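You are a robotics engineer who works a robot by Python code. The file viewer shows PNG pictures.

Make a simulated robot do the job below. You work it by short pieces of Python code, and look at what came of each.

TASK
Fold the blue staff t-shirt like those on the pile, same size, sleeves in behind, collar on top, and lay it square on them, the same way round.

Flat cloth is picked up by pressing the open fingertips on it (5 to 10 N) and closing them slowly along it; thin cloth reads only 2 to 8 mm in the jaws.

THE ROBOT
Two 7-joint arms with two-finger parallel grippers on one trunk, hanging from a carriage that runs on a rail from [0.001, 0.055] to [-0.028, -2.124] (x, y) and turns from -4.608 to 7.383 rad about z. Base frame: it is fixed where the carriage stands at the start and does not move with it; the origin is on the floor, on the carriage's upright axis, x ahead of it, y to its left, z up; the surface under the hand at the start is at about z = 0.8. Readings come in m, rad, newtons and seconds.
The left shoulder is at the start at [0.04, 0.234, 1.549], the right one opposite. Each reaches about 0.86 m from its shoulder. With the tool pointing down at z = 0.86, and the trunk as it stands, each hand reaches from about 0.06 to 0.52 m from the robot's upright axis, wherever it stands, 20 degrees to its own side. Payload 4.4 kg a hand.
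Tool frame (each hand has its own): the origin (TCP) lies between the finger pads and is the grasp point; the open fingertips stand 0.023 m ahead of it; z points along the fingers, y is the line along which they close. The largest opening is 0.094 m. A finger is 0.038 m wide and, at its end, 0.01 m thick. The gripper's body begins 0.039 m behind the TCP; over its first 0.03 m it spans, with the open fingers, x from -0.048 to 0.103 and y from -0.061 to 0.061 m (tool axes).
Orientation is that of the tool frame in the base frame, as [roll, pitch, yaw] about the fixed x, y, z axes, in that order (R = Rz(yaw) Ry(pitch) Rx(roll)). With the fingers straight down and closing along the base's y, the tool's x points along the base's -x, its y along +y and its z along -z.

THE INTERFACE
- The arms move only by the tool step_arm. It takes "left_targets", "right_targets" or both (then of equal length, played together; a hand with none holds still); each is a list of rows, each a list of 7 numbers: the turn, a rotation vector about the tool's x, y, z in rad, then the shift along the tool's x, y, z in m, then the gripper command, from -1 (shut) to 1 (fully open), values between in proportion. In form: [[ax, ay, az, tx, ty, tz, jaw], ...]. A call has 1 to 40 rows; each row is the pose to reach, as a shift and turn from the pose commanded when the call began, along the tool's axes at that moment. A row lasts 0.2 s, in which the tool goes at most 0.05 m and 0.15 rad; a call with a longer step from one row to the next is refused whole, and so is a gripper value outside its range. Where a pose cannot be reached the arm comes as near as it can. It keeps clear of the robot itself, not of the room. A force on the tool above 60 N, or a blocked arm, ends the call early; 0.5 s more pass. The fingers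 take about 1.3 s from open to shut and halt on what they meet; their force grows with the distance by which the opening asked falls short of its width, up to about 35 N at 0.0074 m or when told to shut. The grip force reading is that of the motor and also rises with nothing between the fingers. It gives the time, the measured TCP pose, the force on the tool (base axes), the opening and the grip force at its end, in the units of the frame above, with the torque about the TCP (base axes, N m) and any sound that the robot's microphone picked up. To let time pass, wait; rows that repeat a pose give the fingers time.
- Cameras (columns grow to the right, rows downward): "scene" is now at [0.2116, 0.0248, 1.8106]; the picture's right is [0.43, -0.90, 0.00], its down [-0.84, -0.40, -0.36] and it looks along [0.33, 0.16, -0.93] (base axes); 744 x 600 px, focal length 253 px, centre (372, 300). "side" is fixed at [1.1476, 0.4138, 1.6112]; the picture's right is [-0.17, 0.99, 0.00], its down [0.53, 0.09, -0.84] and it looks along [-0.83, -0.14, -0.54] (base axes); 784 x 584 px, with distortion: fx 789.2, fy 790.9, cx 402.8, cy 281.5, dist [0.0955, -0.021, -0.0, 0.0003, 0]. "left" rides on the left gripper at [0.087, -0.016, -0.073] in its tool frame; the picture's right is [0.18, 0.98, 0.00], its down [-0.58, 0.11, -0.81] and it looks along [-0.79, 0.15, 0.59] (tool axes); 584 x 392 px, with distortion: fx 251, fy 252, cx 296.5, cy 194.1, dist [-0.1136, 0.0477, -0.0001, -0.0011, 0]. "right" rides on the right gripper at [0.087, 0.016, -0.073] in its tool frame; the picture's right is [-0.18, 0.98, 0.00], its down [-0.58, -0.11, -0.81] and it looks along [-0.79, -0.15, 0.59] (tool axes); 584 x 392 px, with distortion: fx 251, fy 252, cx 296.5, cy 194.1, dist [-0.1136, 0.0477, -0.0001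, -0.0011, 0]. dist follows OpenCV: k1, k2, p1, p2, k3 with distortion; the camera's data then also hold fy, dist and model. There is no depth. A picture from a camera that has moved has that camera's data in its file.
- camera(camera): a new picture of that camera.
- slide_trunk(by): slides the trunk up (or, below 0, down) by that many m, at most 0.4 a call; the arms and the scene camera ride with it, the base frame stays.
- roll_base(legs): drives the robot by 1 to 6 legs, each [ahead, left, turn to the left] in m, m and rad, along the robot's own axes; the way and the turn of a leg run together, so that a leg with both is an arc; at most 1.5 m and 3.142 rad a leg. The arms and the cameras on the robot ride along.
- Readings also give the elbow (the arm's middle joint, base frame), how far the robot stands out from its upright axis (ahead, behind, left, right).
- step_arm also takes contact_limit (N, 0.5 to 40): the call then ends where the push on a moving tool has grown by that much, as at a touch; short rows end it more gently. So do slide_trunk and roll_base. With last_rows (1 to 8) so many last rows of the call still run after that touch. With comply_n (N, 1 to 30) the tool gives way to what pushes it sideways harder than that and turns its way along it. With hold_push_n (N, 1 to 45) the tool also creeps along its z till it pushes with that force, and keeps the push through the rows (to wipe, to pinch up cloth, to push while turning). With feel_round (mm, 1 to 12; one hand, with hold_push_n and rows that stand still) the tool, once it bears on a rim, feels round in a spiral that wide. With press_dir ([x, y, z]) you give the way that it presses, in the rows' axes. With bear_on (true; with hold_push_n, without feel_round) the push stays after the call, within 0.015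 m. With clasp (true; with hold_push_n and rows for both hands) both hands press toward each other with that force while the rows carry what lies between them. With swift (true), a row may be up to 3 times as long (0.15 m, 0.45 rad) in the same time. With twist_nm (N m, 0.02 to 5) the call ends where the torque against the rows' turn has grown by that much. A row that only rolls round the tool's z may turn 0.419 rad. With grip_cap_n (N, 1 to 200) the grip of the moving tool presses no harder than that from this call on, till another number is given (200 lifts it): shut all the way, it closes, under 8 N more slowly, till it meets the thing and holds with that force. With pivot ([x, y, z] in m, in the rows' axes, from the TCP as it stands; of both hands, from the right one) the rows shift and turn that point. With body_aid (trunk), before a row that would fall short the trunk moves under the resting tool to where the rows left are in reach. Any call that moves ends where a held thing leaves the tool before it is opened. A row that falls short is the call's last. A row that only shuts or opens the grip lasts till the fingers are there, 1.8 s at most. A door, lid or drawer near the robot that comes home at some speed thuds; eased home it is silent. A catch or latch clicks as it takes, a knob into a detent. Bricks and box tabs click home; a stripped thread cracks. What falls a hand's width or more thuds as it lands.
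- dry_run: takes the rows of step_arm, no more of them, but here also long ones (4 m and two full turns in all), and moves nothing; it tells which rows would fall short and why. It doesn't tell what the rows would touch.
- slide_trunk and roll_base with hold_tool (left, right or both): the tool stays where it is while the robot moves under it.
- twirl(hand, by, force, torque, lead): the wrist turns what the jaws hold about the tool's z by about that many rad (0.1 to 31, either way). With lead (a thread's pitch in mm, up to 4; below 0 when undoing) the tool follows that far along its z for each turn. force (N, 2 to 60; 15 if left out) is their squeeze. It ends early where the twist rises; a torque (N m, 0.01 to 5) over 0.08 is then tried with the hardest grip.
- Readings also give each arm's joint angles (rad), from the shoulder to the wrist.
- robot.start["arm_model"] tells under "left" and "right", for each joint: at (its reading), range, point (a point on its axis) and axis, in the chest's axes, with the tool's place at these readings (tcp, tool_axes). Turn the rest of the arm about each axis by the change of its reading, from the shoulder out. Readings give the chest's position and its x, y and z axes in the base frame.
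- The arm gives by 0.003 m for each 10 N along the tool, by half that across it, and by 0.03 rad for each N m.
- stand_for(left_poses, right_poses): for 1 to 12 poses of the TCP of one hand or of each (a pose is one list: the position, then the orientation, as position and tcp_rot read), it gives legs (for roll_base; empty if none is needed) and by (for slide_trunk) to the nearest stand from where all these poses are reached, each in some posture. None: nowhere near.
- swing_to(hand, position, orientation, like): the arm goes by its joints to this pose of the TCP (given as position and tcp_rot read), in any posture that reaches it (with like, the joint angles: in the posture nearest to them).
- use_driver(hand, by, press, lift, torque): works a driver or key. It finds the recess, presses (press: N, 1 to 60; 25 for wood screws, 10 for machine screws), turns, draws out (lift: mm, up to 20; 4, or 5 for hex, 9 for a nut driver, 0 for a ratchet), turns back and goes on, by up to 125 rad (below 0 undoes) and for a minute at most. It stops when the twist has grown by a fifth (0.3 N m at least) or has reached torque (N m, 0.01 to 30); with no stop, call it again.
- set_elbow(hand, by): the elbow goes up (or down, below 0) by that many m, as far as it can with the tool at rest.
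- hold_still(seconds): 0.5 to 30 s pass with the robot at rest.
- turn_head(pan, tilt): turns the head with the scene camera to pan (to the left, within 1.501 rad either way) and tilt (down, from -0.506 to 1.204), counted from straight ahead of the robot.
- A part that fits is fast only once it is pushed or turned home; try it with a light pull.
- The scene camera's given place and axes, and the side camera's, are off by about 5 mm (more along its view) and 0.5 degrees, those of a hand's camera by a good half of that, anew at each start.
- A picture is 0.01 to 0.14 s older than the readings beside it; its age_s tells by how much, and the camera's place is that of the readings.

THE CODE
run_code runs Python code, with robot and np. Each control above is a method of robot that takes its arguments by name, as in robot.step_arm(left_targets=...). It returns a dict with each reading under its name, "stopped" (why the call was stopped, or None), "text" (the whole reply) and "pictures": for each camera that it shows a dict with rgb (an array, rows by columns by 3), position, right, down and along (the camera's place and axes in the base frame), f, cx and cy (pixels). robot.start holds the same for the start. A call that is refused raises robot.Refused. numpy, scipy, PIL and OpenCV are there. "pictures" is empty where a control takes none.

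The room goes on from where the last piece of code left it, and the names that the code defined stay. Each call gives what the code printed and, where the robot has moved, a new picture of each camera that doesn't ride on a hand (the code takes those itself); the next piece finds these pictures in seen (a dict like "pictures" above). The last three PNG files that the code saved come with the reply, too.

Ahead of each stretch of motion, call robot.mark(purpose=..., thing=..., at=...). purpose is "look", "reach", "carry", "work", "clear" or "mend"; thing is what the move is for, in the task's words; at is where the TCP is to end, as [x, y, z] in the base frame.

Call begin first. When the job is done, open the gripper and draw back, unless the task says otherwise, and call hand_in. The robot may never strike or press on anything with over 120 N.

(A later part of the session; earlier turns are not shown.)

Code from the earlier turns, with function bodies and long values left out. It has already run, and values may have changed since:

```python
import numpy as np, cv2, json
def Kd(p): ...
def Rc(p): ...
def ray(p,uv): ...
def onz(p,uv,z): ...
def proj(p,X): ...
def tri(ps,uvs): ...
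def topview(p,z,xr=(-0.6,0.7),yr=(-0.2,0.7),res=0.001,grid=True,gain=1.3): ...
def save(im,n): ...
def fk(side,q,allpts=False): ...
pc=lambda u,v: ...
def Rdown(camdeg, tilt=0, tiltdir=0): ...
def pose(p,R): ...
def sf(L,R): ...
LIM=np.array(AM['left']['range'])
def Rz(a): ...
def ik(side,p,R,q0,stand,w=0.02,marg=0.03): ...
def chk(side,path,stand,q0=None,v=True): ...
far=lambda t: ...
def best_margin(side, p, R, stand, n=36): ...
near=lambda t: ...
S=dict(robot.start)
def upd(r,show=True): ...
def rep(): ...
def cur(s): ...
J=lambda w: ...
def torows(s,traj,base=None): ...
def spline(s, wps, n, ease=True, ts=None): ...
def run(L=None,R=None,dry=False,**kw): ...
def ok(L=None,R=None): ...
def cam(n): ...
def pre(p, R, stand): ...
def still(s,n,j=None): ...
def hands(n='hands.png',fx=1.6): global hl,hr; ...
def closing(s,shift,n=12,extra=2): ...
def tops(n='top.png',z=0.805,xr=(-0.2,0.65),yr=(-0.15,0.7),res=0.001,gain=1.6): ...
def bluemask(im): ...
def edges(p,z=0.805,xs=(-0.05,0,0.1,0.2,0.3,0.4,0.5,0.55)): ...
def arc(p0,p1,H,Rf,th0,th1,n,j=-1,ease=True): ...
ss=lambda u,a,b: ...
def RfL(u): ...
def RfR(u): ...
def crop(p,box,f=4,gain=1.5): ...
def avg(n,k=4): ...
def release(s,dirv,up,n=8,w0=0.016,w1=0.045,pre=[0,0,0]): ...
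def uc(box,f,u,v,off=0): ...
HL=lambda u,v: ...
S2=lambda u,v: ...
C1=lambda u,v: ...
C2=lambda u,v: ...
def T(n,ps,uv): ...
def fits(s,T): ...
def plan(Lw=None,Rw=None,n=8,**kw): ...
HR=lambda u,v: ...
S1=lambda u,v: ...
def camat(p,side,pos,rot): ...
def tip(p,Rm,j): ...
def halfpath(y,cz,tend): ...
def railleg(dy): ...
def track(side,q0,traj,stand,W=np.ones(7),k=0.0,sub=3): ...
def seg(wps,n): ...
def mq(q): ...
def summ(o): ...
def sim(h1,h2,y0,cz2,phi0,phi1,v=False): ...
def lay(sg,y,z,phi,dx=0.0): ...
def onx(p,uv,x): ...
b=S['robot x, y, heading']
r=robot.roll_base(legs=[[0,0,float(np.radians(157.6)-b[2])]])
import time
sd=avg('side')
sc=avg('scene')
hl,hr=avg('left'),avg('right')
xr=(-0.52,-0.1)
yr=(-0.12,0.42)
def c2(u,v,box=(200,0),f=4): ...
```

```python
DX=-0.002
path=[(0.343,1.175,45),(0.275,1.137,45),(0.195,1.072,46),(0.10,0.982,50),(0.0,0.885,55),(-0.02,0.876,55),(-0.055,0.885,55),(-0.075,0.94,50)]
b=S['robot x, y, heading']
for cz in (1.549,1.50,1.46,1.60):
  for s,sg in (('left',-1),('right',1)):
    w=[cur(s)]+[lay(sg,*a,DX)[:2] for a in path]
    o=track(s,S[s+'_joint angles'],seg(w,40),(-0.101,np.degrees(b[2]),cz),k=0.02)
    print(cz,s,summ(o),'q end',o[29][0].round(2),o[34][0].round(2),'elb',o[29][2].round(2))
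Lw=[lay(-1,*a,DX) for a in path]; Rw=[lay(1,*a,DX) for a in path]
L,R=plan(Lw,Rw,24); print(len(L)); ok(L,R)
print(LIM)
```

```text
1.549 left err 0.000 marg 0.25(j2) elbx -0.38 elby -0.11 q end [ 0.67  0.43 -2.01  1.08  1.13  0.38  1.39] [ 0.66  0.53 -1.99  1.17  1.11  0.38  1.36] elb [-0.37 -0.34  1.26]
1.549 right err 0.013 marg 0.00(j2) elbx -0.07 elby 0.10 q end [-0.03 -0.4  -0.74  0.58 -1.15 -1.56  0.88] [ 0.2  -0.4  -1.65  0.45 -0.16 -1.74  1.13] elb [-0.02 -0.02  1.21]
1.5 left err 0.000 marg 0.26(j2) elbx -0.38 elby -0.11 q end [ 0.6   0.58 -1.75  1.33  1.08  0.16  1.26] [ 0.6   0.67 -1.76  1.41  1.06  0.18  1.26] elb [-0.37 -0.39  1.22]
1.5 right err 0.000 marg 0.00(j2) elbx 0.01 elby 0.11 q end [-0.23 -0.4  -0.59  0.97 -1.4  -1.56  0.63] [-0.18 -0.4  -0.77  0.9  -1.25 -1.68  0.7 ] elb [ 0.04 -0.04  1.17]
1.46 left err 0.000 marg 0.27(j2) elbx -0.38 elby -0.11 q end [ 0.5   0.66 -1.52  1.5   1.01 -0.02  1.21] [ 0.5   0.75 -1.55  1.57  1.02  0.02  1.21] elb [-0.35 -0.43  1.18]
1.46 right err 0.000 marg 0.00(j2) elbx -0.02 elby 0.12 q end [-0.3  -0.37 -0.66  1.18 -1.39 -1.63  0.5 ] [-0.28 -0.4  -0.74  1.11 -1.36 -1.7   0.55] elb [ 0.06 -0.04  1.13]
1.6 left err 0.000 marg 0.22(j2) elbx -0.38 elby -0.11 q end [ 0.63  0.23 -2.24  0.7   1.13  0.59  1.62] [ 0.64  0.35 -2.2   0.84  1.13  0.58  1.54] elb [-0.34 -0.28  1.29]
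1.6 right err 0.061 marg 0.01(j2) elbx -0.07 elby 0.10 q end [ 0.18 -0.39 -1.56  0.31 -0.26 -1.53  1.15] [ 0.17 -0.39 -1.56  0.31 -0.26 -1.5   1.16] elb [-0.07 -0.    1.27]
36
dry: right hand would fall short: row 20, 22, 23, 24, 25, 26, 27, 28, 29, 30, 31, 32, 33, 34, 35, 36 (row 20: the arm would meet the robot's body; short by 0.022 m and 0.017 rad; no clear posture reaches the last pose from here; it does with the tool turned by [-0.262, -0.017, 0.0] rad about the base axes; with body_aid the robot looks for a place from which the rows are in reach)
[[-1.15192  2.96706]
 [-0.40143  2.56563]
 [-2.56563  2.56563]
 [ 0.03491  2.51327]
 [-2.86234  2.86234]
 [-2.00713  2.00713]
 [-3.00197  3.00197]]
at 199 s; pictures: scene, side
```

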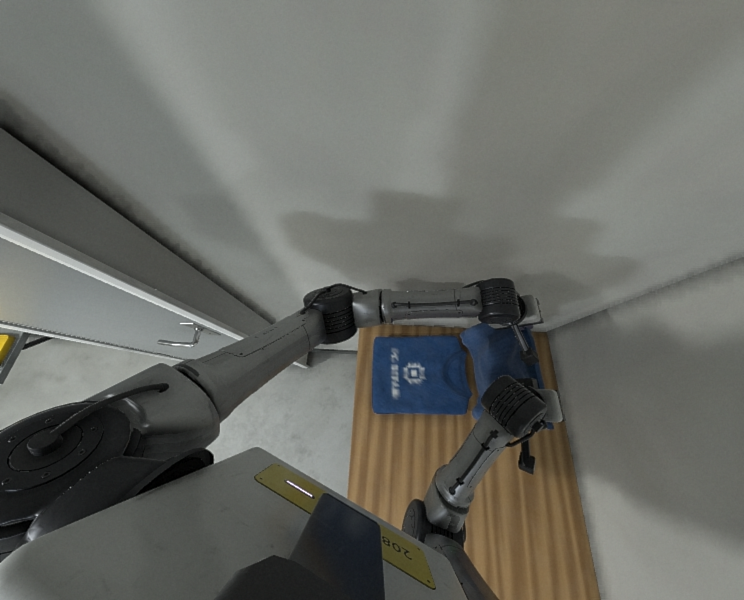

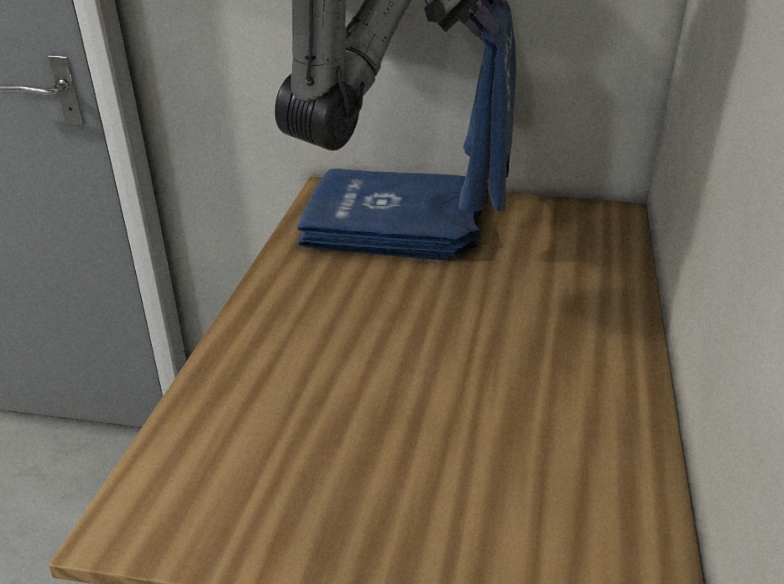

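```python
save(crop(sc,(120,270,380,400),7,1.4),'a.png'); save(crop(sd,(0,0,220,460),3,1.6),'b.png')
b=S['robot x, y, heading']; h0=np.degrees(b[2])
def shifted(w,y1,h1):
    # pose as seen from a stand (y1,h1), put into the present stand
    o0=np.array([0.0133*-0.101,-0.101,0]); o1=np.array([0.0133*y1,y1,0]); Q=Rz(np.radians(h0-h1))
    return (Q@(w[0]-o1)+o0,Q@w[1],w[2])
p1=[(0.343,1.175,45),(0.275,1.137,45),(0.195,1.072,46)]
p2=[(0.195,1.072,46),(0.10,0.982,52),(0.0,0.885,58),(-0.02,0.876,58),(-0.055,0.885,58),(-0.085,0.95,50)]
for y1,h1 in ((-0.2,h0),(-0.25,h0),(-0.3,h0),(-0.25,145),(-0.3,145),(-0.3,135),(-0.35,135),(-0.35,125)):
    T={}
    for s,sg in (('left',-1),('right',1)):
        w=[lay(sg,*a,DX) for a in p1]
        mid=[shifted(w[-1],-0.101+(y1+0.101)*u,h0+(h1-h0)*u) for u in (0.33,0.66)]
        w2=[shifted(lay(sg,*a,DX),y1,h1) for a in p2]
        T[s]=w+mid+w2
        o=track(s,S[s+'_joint angles'],seg([cur(s)]+[x[:2] for x in T[s]],55),(-0.101,h0,1.549),k=0.02)
        o0=np.array([-0.0013,-0.101,0]); o1=np.array([0.0133*y1,y1,0]); Q=Rz(np.radians(h1-h0))
        el=np.array([Q@(e-o0)+o1 for *_,e in o[29:]])
        print(y1,h1,s,'err %.3f marg %.2f'%(max(e for _,e,_ in o),min(mq(q) for q,_,_ in o)),'elb min x',el[el[:,0].argmin()].round(2),'q',o[44][0].round(2))
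    L=spline('left',T['left'],33,ease=False); R=spline('right',T['right'],33,ease=False); ok(L,R)
```

```text
-0.2 156.8758443068194 left err 0.000 marg 0.25 elb min x [-0.38 -0.42  1.27] q [ 0.71  0.18 -2.12  0.84  1.22  0.44  1.48]
-0.2 156.8758443068194 right err 0.000 marg 0.06 elb min x [ 0.02 -0.1   1.2 ] q [-0.15 -0.29 -0.47  0.88 -1.38 -1.42  0.68]
dry: right hand would fall short: row 25 (row 25: the arm would meet the robot's body; short by 0.01 m and 0.0 rad; another posture of the arm reaches the last pose; with body_aid the robot looks for a place from which the rows are in reach)
-0.25 156.8758443068194 left err 0.000 marg 0.17 elb min x [-0.32 -0.25  1.29] q [ 0.32  0.   -0.82  0.66  1.96 -0.44 -0.4 ]
-0.25 156.8758443068194 right err 0.000 marg 0.12 elb min x [ 0.04 -0.13  1.19] q [-0.16 -0.22 -0.42  0.99 -1.36 -1.36  0.6 ]
dry: every row is in reach
-0.3 156.8758443068194 left err 0.095 marg 0.00 elb min x [-0.32 -0.29  1.3 ] q [ 0.52 -0.25 -0.78  0.1   2.34 -0.55 -0.86]
-0.3 156.8758443068194 right err 0.000 marg 0.17 elb min x [ 0.05 -0.15  1.18] q [-0.16 -0.16 -0.36  1.06 -1.33 -1.29  0.53]
dry: left hand would fall short: row 17, 18, 19, 24, 25, 26 (row 17: the arm would meet the robot's body; short by 0.009 m and 0.0 rad; another posture of the arm reaches the last pose; with body_aid the robot looks for a place from which the rows are in reach)
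-0.25 145 left err 0.000 marg 0.25 elb min x [-0.36 -0.43  1.23] q [ 0.49  0.31 -1.55  0.9   0.88  0.25  1.47]
-0.25 145 right err 0.000 marg 0.11 elb min x [ 0.04 -0.13  1.19] q [-0.1  -0.25 -0.56  0.86 -1.38 -1.32  0.59]
dry: right hand would fall short: row 28 (row 28: the arm would meet the robot's body; short by 0.009 m and 0.0 rad; another posture of the arm reaches the last pose; with body_aid the robot looks for a place from which the rows are in reach)
-0.3 145 left err 0.000 marg 0.25 elb min x [-0.37 -0.43  1.23] q [ 0.61  0.16 -1.79  0.72  1.12  0.33  1.47]
-0.3 145 right err 0.000 marg 0.17 elb min x [ 0.05 -0.16  1.18] q [-0.08 -0.19 -0.5   0.94 -1.35 -1.26  0.52]
dry: every row is in reach
-0.3 135 left err 0.000 marg 0.25 elb min x [-0.37 -0.26  1.27] q [ 0.34  0.32 -1.18  0.91  0.6   0.17  1.57]
-0.3 135 right err 0.000 marg 0.14 elb min x [ 0.05 -0.17  1.19] q [-0.02 -0.23 -0.62  0.81 -1.37 -1.22  0.53]
dry: right hand would fall short: row 28 (row 28: the arm would meet the robot's body; short by 0.009 m and 0.0 rad; another posture of the arm reaches the last pose; with body_aid the robot looks for a place from which the rows are in reach)
-0.35 135 left err 0.000 marg 0.25 elb min x [-0.36 -0.45  1.21] q [ 0.48  0.2  -1.37  0.72  0.81  0.23  1.52]
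-0.35 135 right err 0.000 marg 0.20 elb min x [ 0.05 -0.19  1.18] q [ 0.02 -0.18 -0.57  0.84 -1.34 -1.15  0.47]
dry: every row is in reach
-0.35 125 left err 0.000 marg 0.25 elb min x [-0.39 -0.27  1.26] q [ 0.24  0.31 -0.9   0.91  0.39  0.12  1.67]
-0.35 125 right err 0.000 marg 0.14 elb min x [ 0.04 -0.2   1.19] q [ 0.09 -0.25 -0.7   0.68 -1.36 -1.11  0.51]
dry: right hand would fall short: row 24 (row 24: the arm would meet the robot's body; short by 0.011 m and 0.017 rad; another posture of the arm reaches the last pose; with body_aid the robot looks for a place from which the rows are in reach)
at 199 s; pictures: scene, side, a.png, b.png
```

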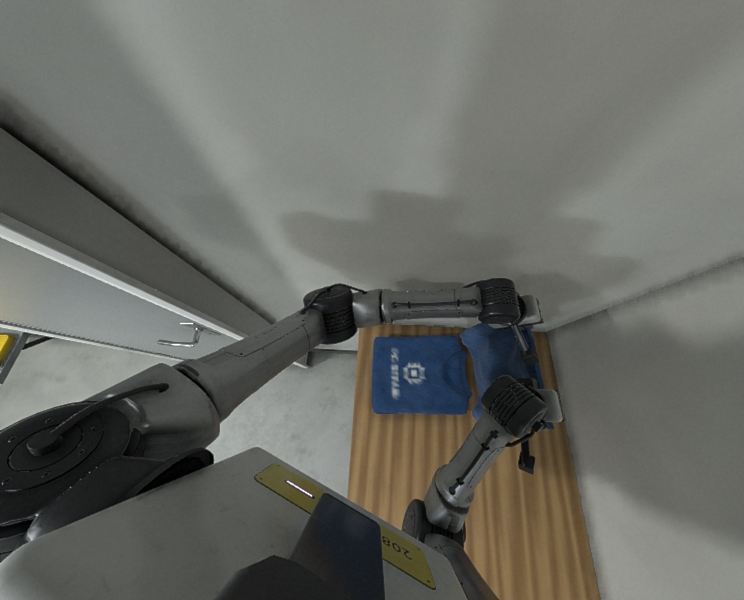

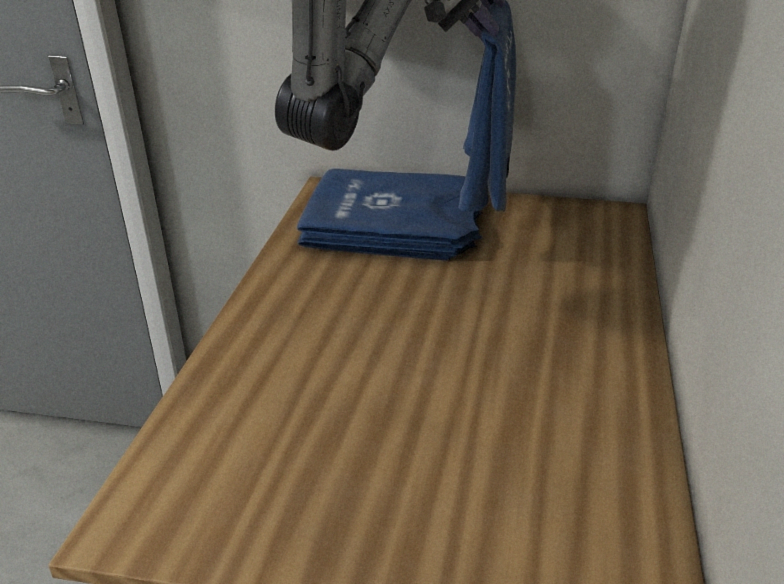

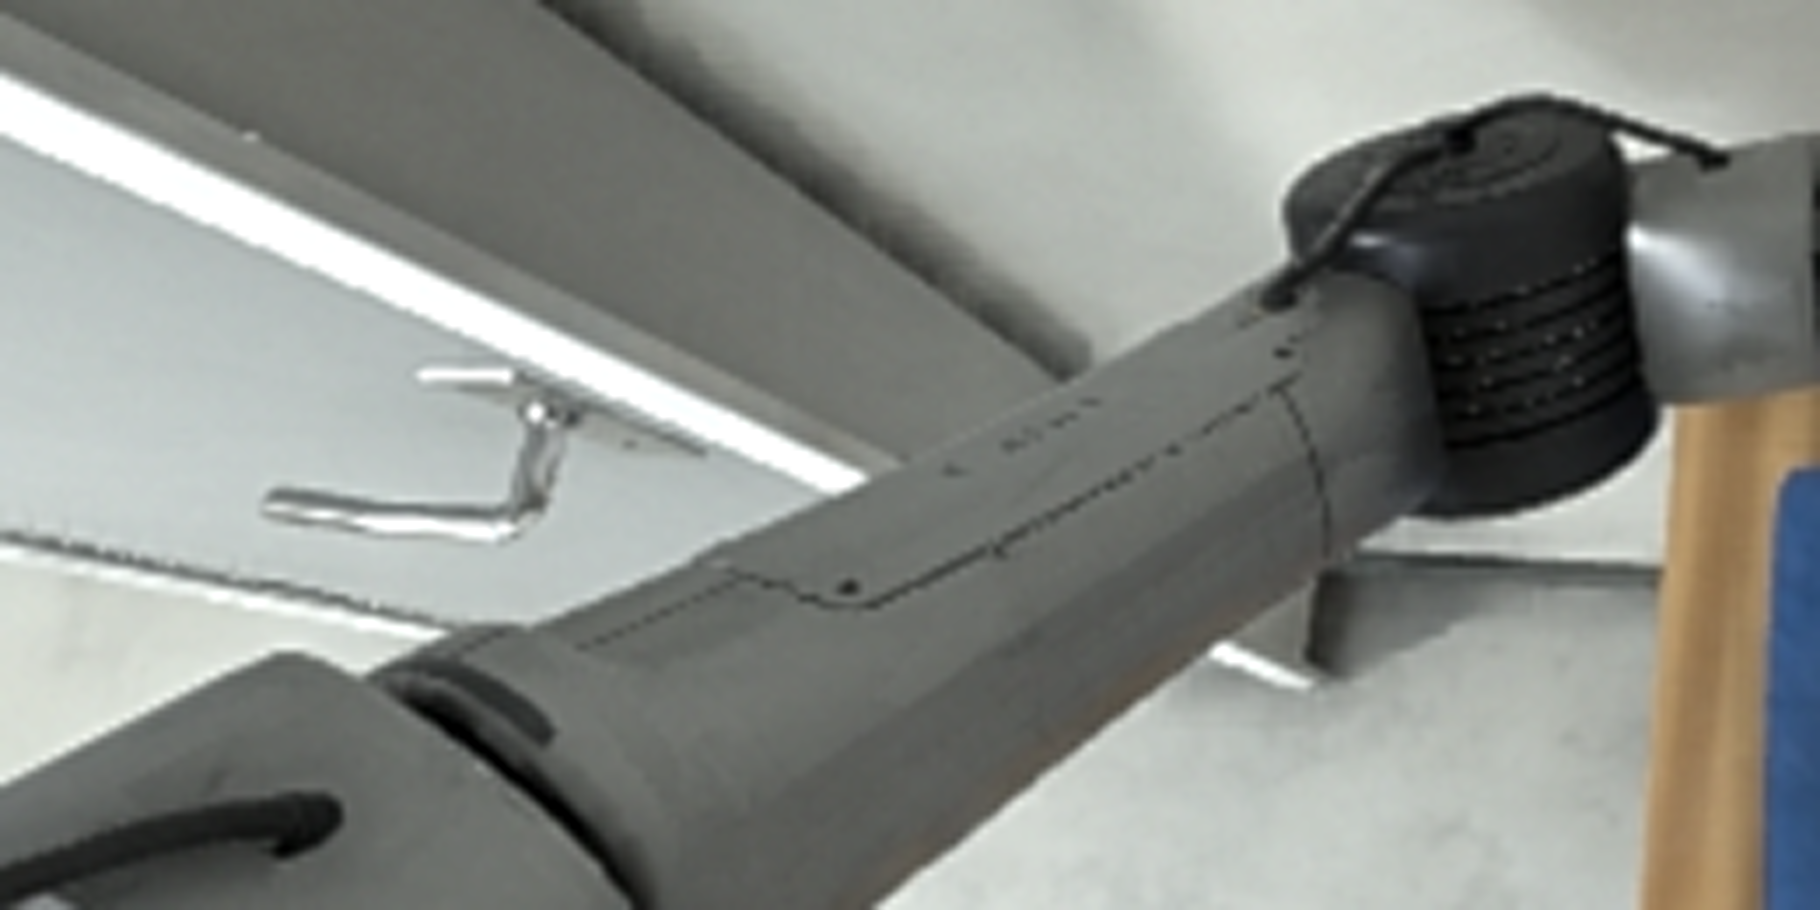

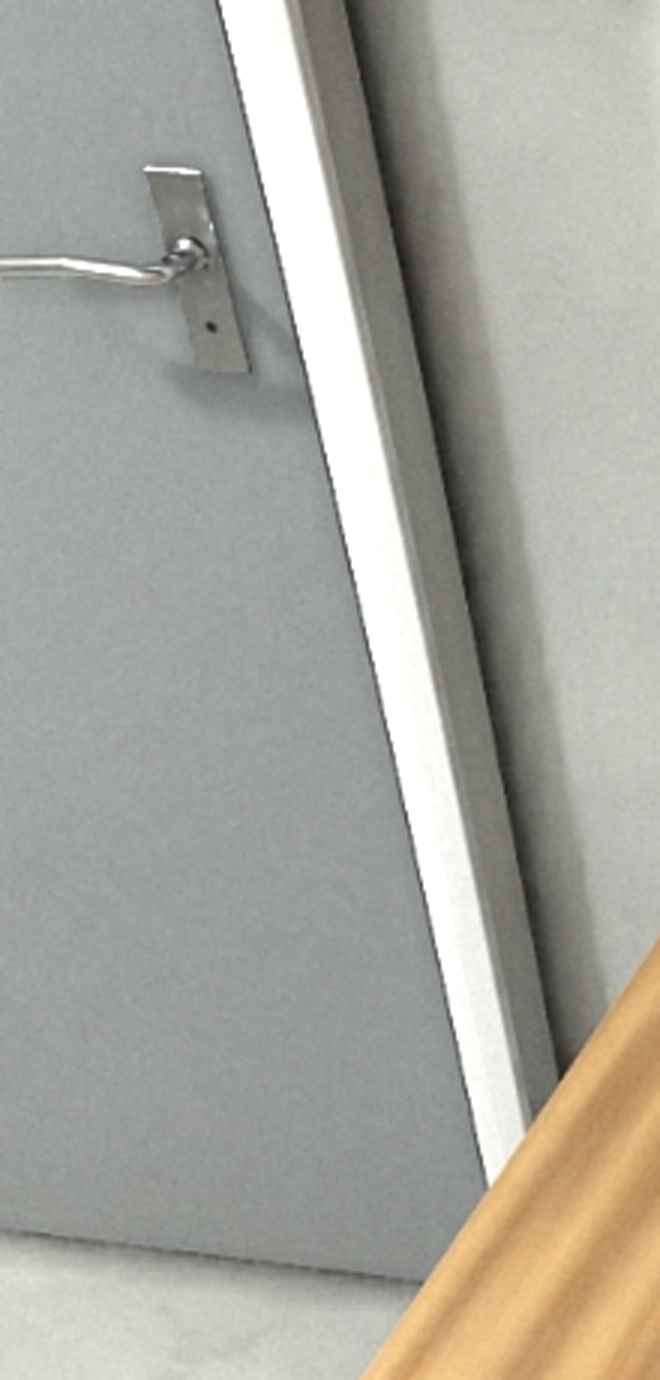

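```python
A=lambda u,v:c2(u,v,(120,270),7); B=lambda u,v:c2(u,v,(0,0),3)
print('handle base',tri([sc,sd],[[A(540,412)],[B(186,252)]]))
print('handle bend',tri([sc,sd],[[A(515,528)],[B(155,277)]]))
print('handle end',onz(sc,[A(268,505)],1.03))
print('frame foot front',onz(sc,[A(1312,685)],0),'wall',onz(sc,[A(1328,565)],0),'door foot',onz(sc,[A(440,630)],0),onz(sd,[B(420,1278)],0))
def vline(ps,uvs):
    M=[];r=[]
    for p,uv in zip(ps,uvs):
        for q in uv:
            d=ray(p,[q])[0]; n=np.array([-d[1],d[0]]); n/=np.linalg.norm(n); M.append(n); r.append(n@np.array(p['position'])[:2])
    return np.linalg.lstsq(np.array(M),np.array(r),rcond=None)[0].round(3)
print('front edge',vline([sc,sd],[[A(0,72),A(866,474)],[B(285,0),B(526,1135)]]))
print('front edge b',vline([sc,sd],[[A(0,14),A(898,470)],[B(300,0),B(533,1125)]]))
print('wall edge',vline([sc,sd],[[A(540,0),A(1065,380)],[B(347,0),B(560,1075)]]))
print('inner edge',vline([sc,sd],[[A(0,138),A(832,492)],[B(217,0),B(492,1185)]]))
```

```text
handle base (array([-0.38918483, -0.60004316,  1.03039555]), [np.float64(0.004109371841081245), np.float64(0.00410937184108141)])
handle bend (array([-0.33677127, -0.59434241,  1.03087288]), [np.float64(0.004924549970517642), np.float64(0.004924549970517613)])
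handle end [[-0.34122703 -0.71359275  1.03      ]]
frame foot front [[-0.38606866 -0.5009511   0.        ]] wall [[-0.50510939 -0.50072615  0.        ]] door foot [[-4.02725961e-01 -1.38489239e+00 -2.22044605e-16]] [[-0.42381442 -0.63418059  0.        ]]
front edge [-0.372 -0.467]
front edge b [-0.38  -0.462]
wall edge [-0.485 -0.487]
inner edge [-0.374 -0.514]
at 199 s; pictures: none, as the robot has not moved
```

```python
def clear_room(P):
    P=np.array(P).reshape(-1,3)
    dw=P[:,0]+0.492
    dx=np.maximum(P[:,0]+0.372,0); dy=np.maximum(P[:,1]+0.465,0)
    return np.minimum(dw,np.hypot(dx,dy)).min()
def evalstand(p1,p2,y1,h1,dz=0.0,dry=True,ks=(0.0,0.03)):
    T={}; out=''
    for s,sg in (('left',-1),('right',1)):
        w=[lay(sg,*a,DX) for a in p1]
        def sh(x,u): 
            q=shifted(x,-0.101+(y1+0.101)*u,h0+(h1-h0)*u); return (q[0]-np.array([0,0,dz*u]),q[1],q[2])
        T[s]=w+[sh(w[-1],0.5),sh(w[-1],1)]+[sh(lay(sg,*a,DX),1) for a in p2]
        n=len(T[s])
        for k in ks:
            o=track(s,S[s+'_joint angles'],seg([cur(s)]+[x[:2] for x in T[s]],n*4),(-0.101,h0,1.549),k=k)
            o0=np.array([-0.0013,-0.101,0]); o1=np.array([0.0133*y1,y1,0]); Q=Rz(np.radians(h1-h0))
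            el=np.array([Q@(e-o0)+o1 for *_,e in o[(len(p1)+2)*4-1:]])
            out+=' | %s e%.3f m%.2f q4min%.2f'%(s[0],max(e for _,e,_ in o),min(mq(q) for q,_,_ in o),min(q[3] for q,_,_ in o))+(' clr %.3f'%clear_room(el) if s=='left' else '')
    print(y1,round(h1),dz,out)
    if dry:
        n=len(T['left'])*3
        L=spline('left',T['left'],n,ease=False); R=spline('right',T['right'],n,ease=False)
        t=robot.dry_run(left_targets=torows('left',L),right_targets=torows('right',R))['text']; print('     ',t[:130])
p1=[(0.343,1.175,45),(0.275,1.137,45),(0.195,1.072,45),(0.14,1.02,45)]
p2=[(0.07,0.952,50),(0.0,0.885,55),(-0.02,0.876,55),(-0.05,0.885,55),(-0.065,0.95,45)]
for y1,h1 in ((-0.18,157),(-0.22,157),(-0.18,170),(-0.22,170),(-0.26,170),(-0.16,180),(-0.2,180),(-0.24,180),(-0.16,190),(-0.2,190)):
    evalstand(p1,p2,y1,h1)
```

```text
-0.18 157 0.0  | l e0.000 m0.25 q4min0.93 clr 0.035 | l e0.000 m0.25 q4min0.93 clr 0.040 | r e0.000 m0.01 q4min0.87 | r e0.000 m0.07 q4min0.87
      right hand would fall short: row 24 (row 24: the arm would meet the robot's body; short by 0.01 m and 0.017 rad; another posture o
-0.22 157 0.0  | l e0.000 m0.25 q4min0.81 clr 0.036 | l e0.000 m0.25 q4min0.81 clr 0.048 | r e0.000 m0.05 q4min0.98 | r e0.000 m0.13 q4min0.98
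      every row is in reach
-0.18 170 0.0  | l e0.000 m0.25 q4min0.66 clr 0.078 | l e0.000 m0.25 q4min0.66 clr 0.097 | r e0.000 m0.00 q4min0.99 | r e0.000 m0.09 q4min0.99
      right hand would fall short: row 29 (row 29: the arm would meet the robot's body; short by 0.012 m and 0.0 rad; another posture of
-0.22 170 0.0  | l e0.000 m0.13 q4min0.44 clr 0.090 | l e0.000 m0.12 q4min0.44 clr 0.109 | r e0.000 m0.04 q4min1.09 | r e0.000 m0.14 q4min1.09
      every row is in reach
-0.26 170 0.0  | l e0.047 m0.00 q4min0.19 clr 0.193 | l e0.032 m0.00 q4min0.19 clr 0.193 | r e0.000 m0.09 q4min1.17 | r e0.000 m0.19 q4min1.17
      left hand would fall short: row 17, 18, 19, 20, 21, 22, 23, 24, 25, 26, 27, 28 (row 17: the arm would meet the robot's body; short
-0.16 180 0.0  | l e0.000 m0.15 q4min0.42 clr 0.130 | l e0.000 m0.14 q4min0.42 clr 0.150 | r e0.000 m0.01 q4min1.03 | r e0.000 m0.06 q4min1.03
      right hand would fall short: row 29 (row 29: the arm would meet the robot's body; short by 0.009 m and 0.0 rad; another posture of
-0.2 180 0.0  | l e0.052 m0.00 q4min0.21 clr 0.223 | l e0.050 m0.00 q4min0.21 clr 0.220 | r e0.000 m0.01 q4min1.13 | r e0.000 m0.11 q4min1.13
      left hand would fall short: row 18, 19, 22, 23, 24, 25, 26, 27, 28 (row 18: the arm would meet the robot's body; short by 0.018 m 
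-0.24 180 0.0  | l e0.047 m0.03 q4min0.25 clr 0.199 | l e0.053 m0.03 q4min0.16 clr 0.201 | r e0.000 m0.05 q4min1.21 | r e0.000 m0.16 q4min1.21
      left hand would fall short: row 17, 18, 19, 20, 21, 22, 23, 24, 25, 26, 27, 28, 29, 30 (row 17: the arm would meet the robot's bod
-0.16 190 0.0  | l e0.017 m0.00 q4min0.26 clr 0.246 | l e0.046 m0.01 q4min0.26 clr 0.247 | r e0.000 m0.01 q4min1.11 | r e0.000 m0.06 q4min1.11
      left hand would fall short: row 18, 19, 20, 21, 22, 23, 24, 25, 26, 27, 28, 29 (row 18: the arm would meet the robot's body; short
-0.2 190 0.0  | l e0.075 m0.01 q4min0.17 clr 0.223 | l e0.075 m0.01 q4min0.17 clr 0.223 | r e0.000 m0.00 q4min1.21 | r e0.000 m0.11 q4min1.21
      left hand would fall short: row 17, 18, 19, 20, 21, 22, 23, 24, 25, 26, 27, 28, 29, 30 (row 17: the arm would meet the robot's bod
at 199 s; pictures: scene, side
```

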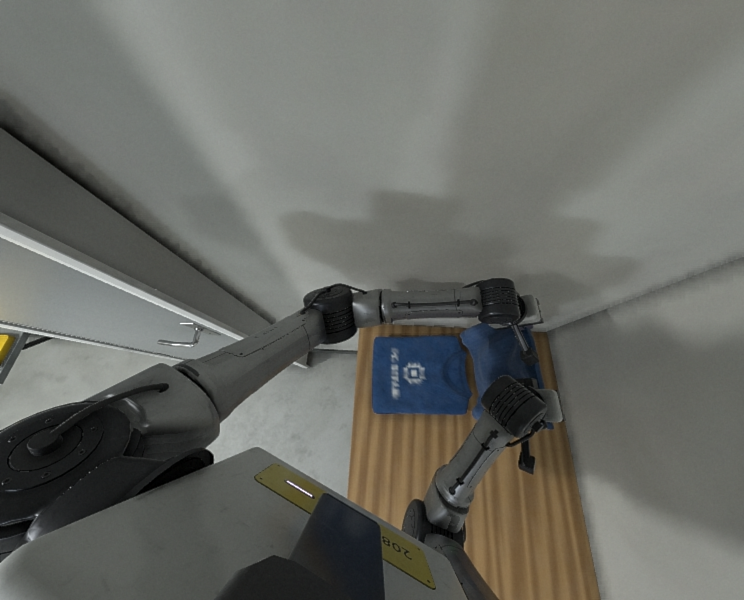

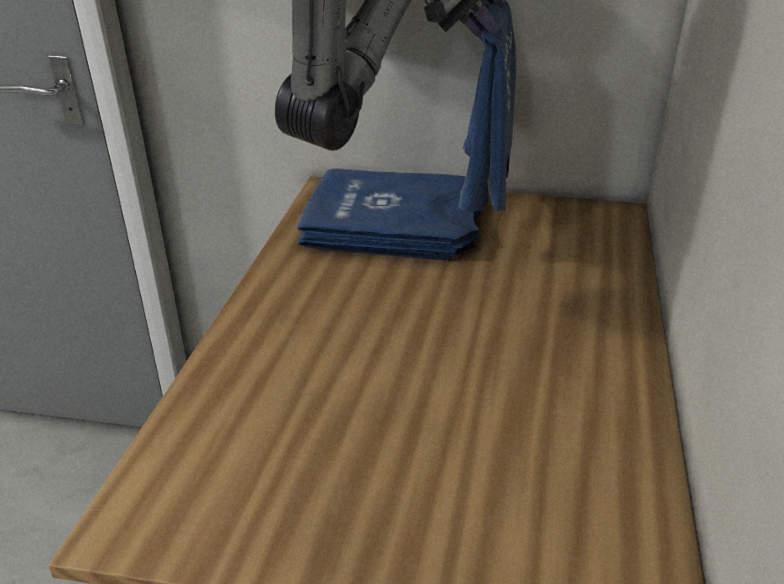

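```python
robot.mark(purpose='carry',thing='folded blue staff t-shirt, onto the pile',at=[-0.30,-0.035,0.89])
pa=[(0.345,1.178,45),(0.30,1.146,45),(0.245,1.118,45)]
L,R=plan([lay(-1,*a,DX) for a in pa],[lay(1,*a,DX) for a in pa],14,ts=[0.36,0.68,1.0])
for s,sg,T in (('left',-1,L),('right',1,R)):
    o=track(s,S[s+'_joint angles'],T,(-0.101,h0,1.549),k=0.0); print(s,summ(o),o[-1][0].round(2),o[-1][2].round(3))
if ok(L,R): run(L,R)
time.sleep(0.5)
sd=avg('side'); sc=avg('scene'); hl,hr=avg('left'),avg('right')
save(crop(sd,(270,20,560,290),6,1.8),'side_crop.png')
save(crop(sc,(350,290,560,450),8,1.8),'sc_crop.png')
save(np.vstack([crop(hl,(0,0,584,392),2,1.4),crop(hr,(0,0,584,392),2,1.4)]),'hands.png')
```

```text
left err 0.000 marg 0.25(j2) elbx -0.36 elby -0.11 [ 0.66  0.1  -1.17  1.41  0.66 -0.83  1.53] [-0.354 -0.214  1.26 ]
right err 0.000 marg 0.19(j4) elbx 0.04 elby 0.10 [-0.3  -0.18 -0.23  2.11 -0.98 -1.53 -0.44] [0.097 0.031 1.189]
dry: every row is in reach
stopped: None t 202.0 base [-0.001, -0.0981, 2.736] chest [-0.0013, -0.1009, 1.5486]
  left [-0.4003, 0.2252, 1.1345] [-2.36, 0.0, 0.038] F [0.2, 0.4, -0.5] open 0.007 grip 20.4 q [0.656, 0.098, -1.159, 1.414, 0.665, -0.838, 1.524] elb [-0.353, -0.213, 1.259]
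  right [-0.2169, 0.2328, 1.1339] [-2.353, 0.0, 0.042] F [-2.0, -0.2, -3.2] open 0.0068 grip 28.1 q [-0.298, -0.187, -0.23, 2.11, -0.983, -1.529, -0.438] elb [0.097, 0.029, 1.189]
at 203 s; pictures: scene, side, side_crop.png, sc_crop.png, hands.png
```

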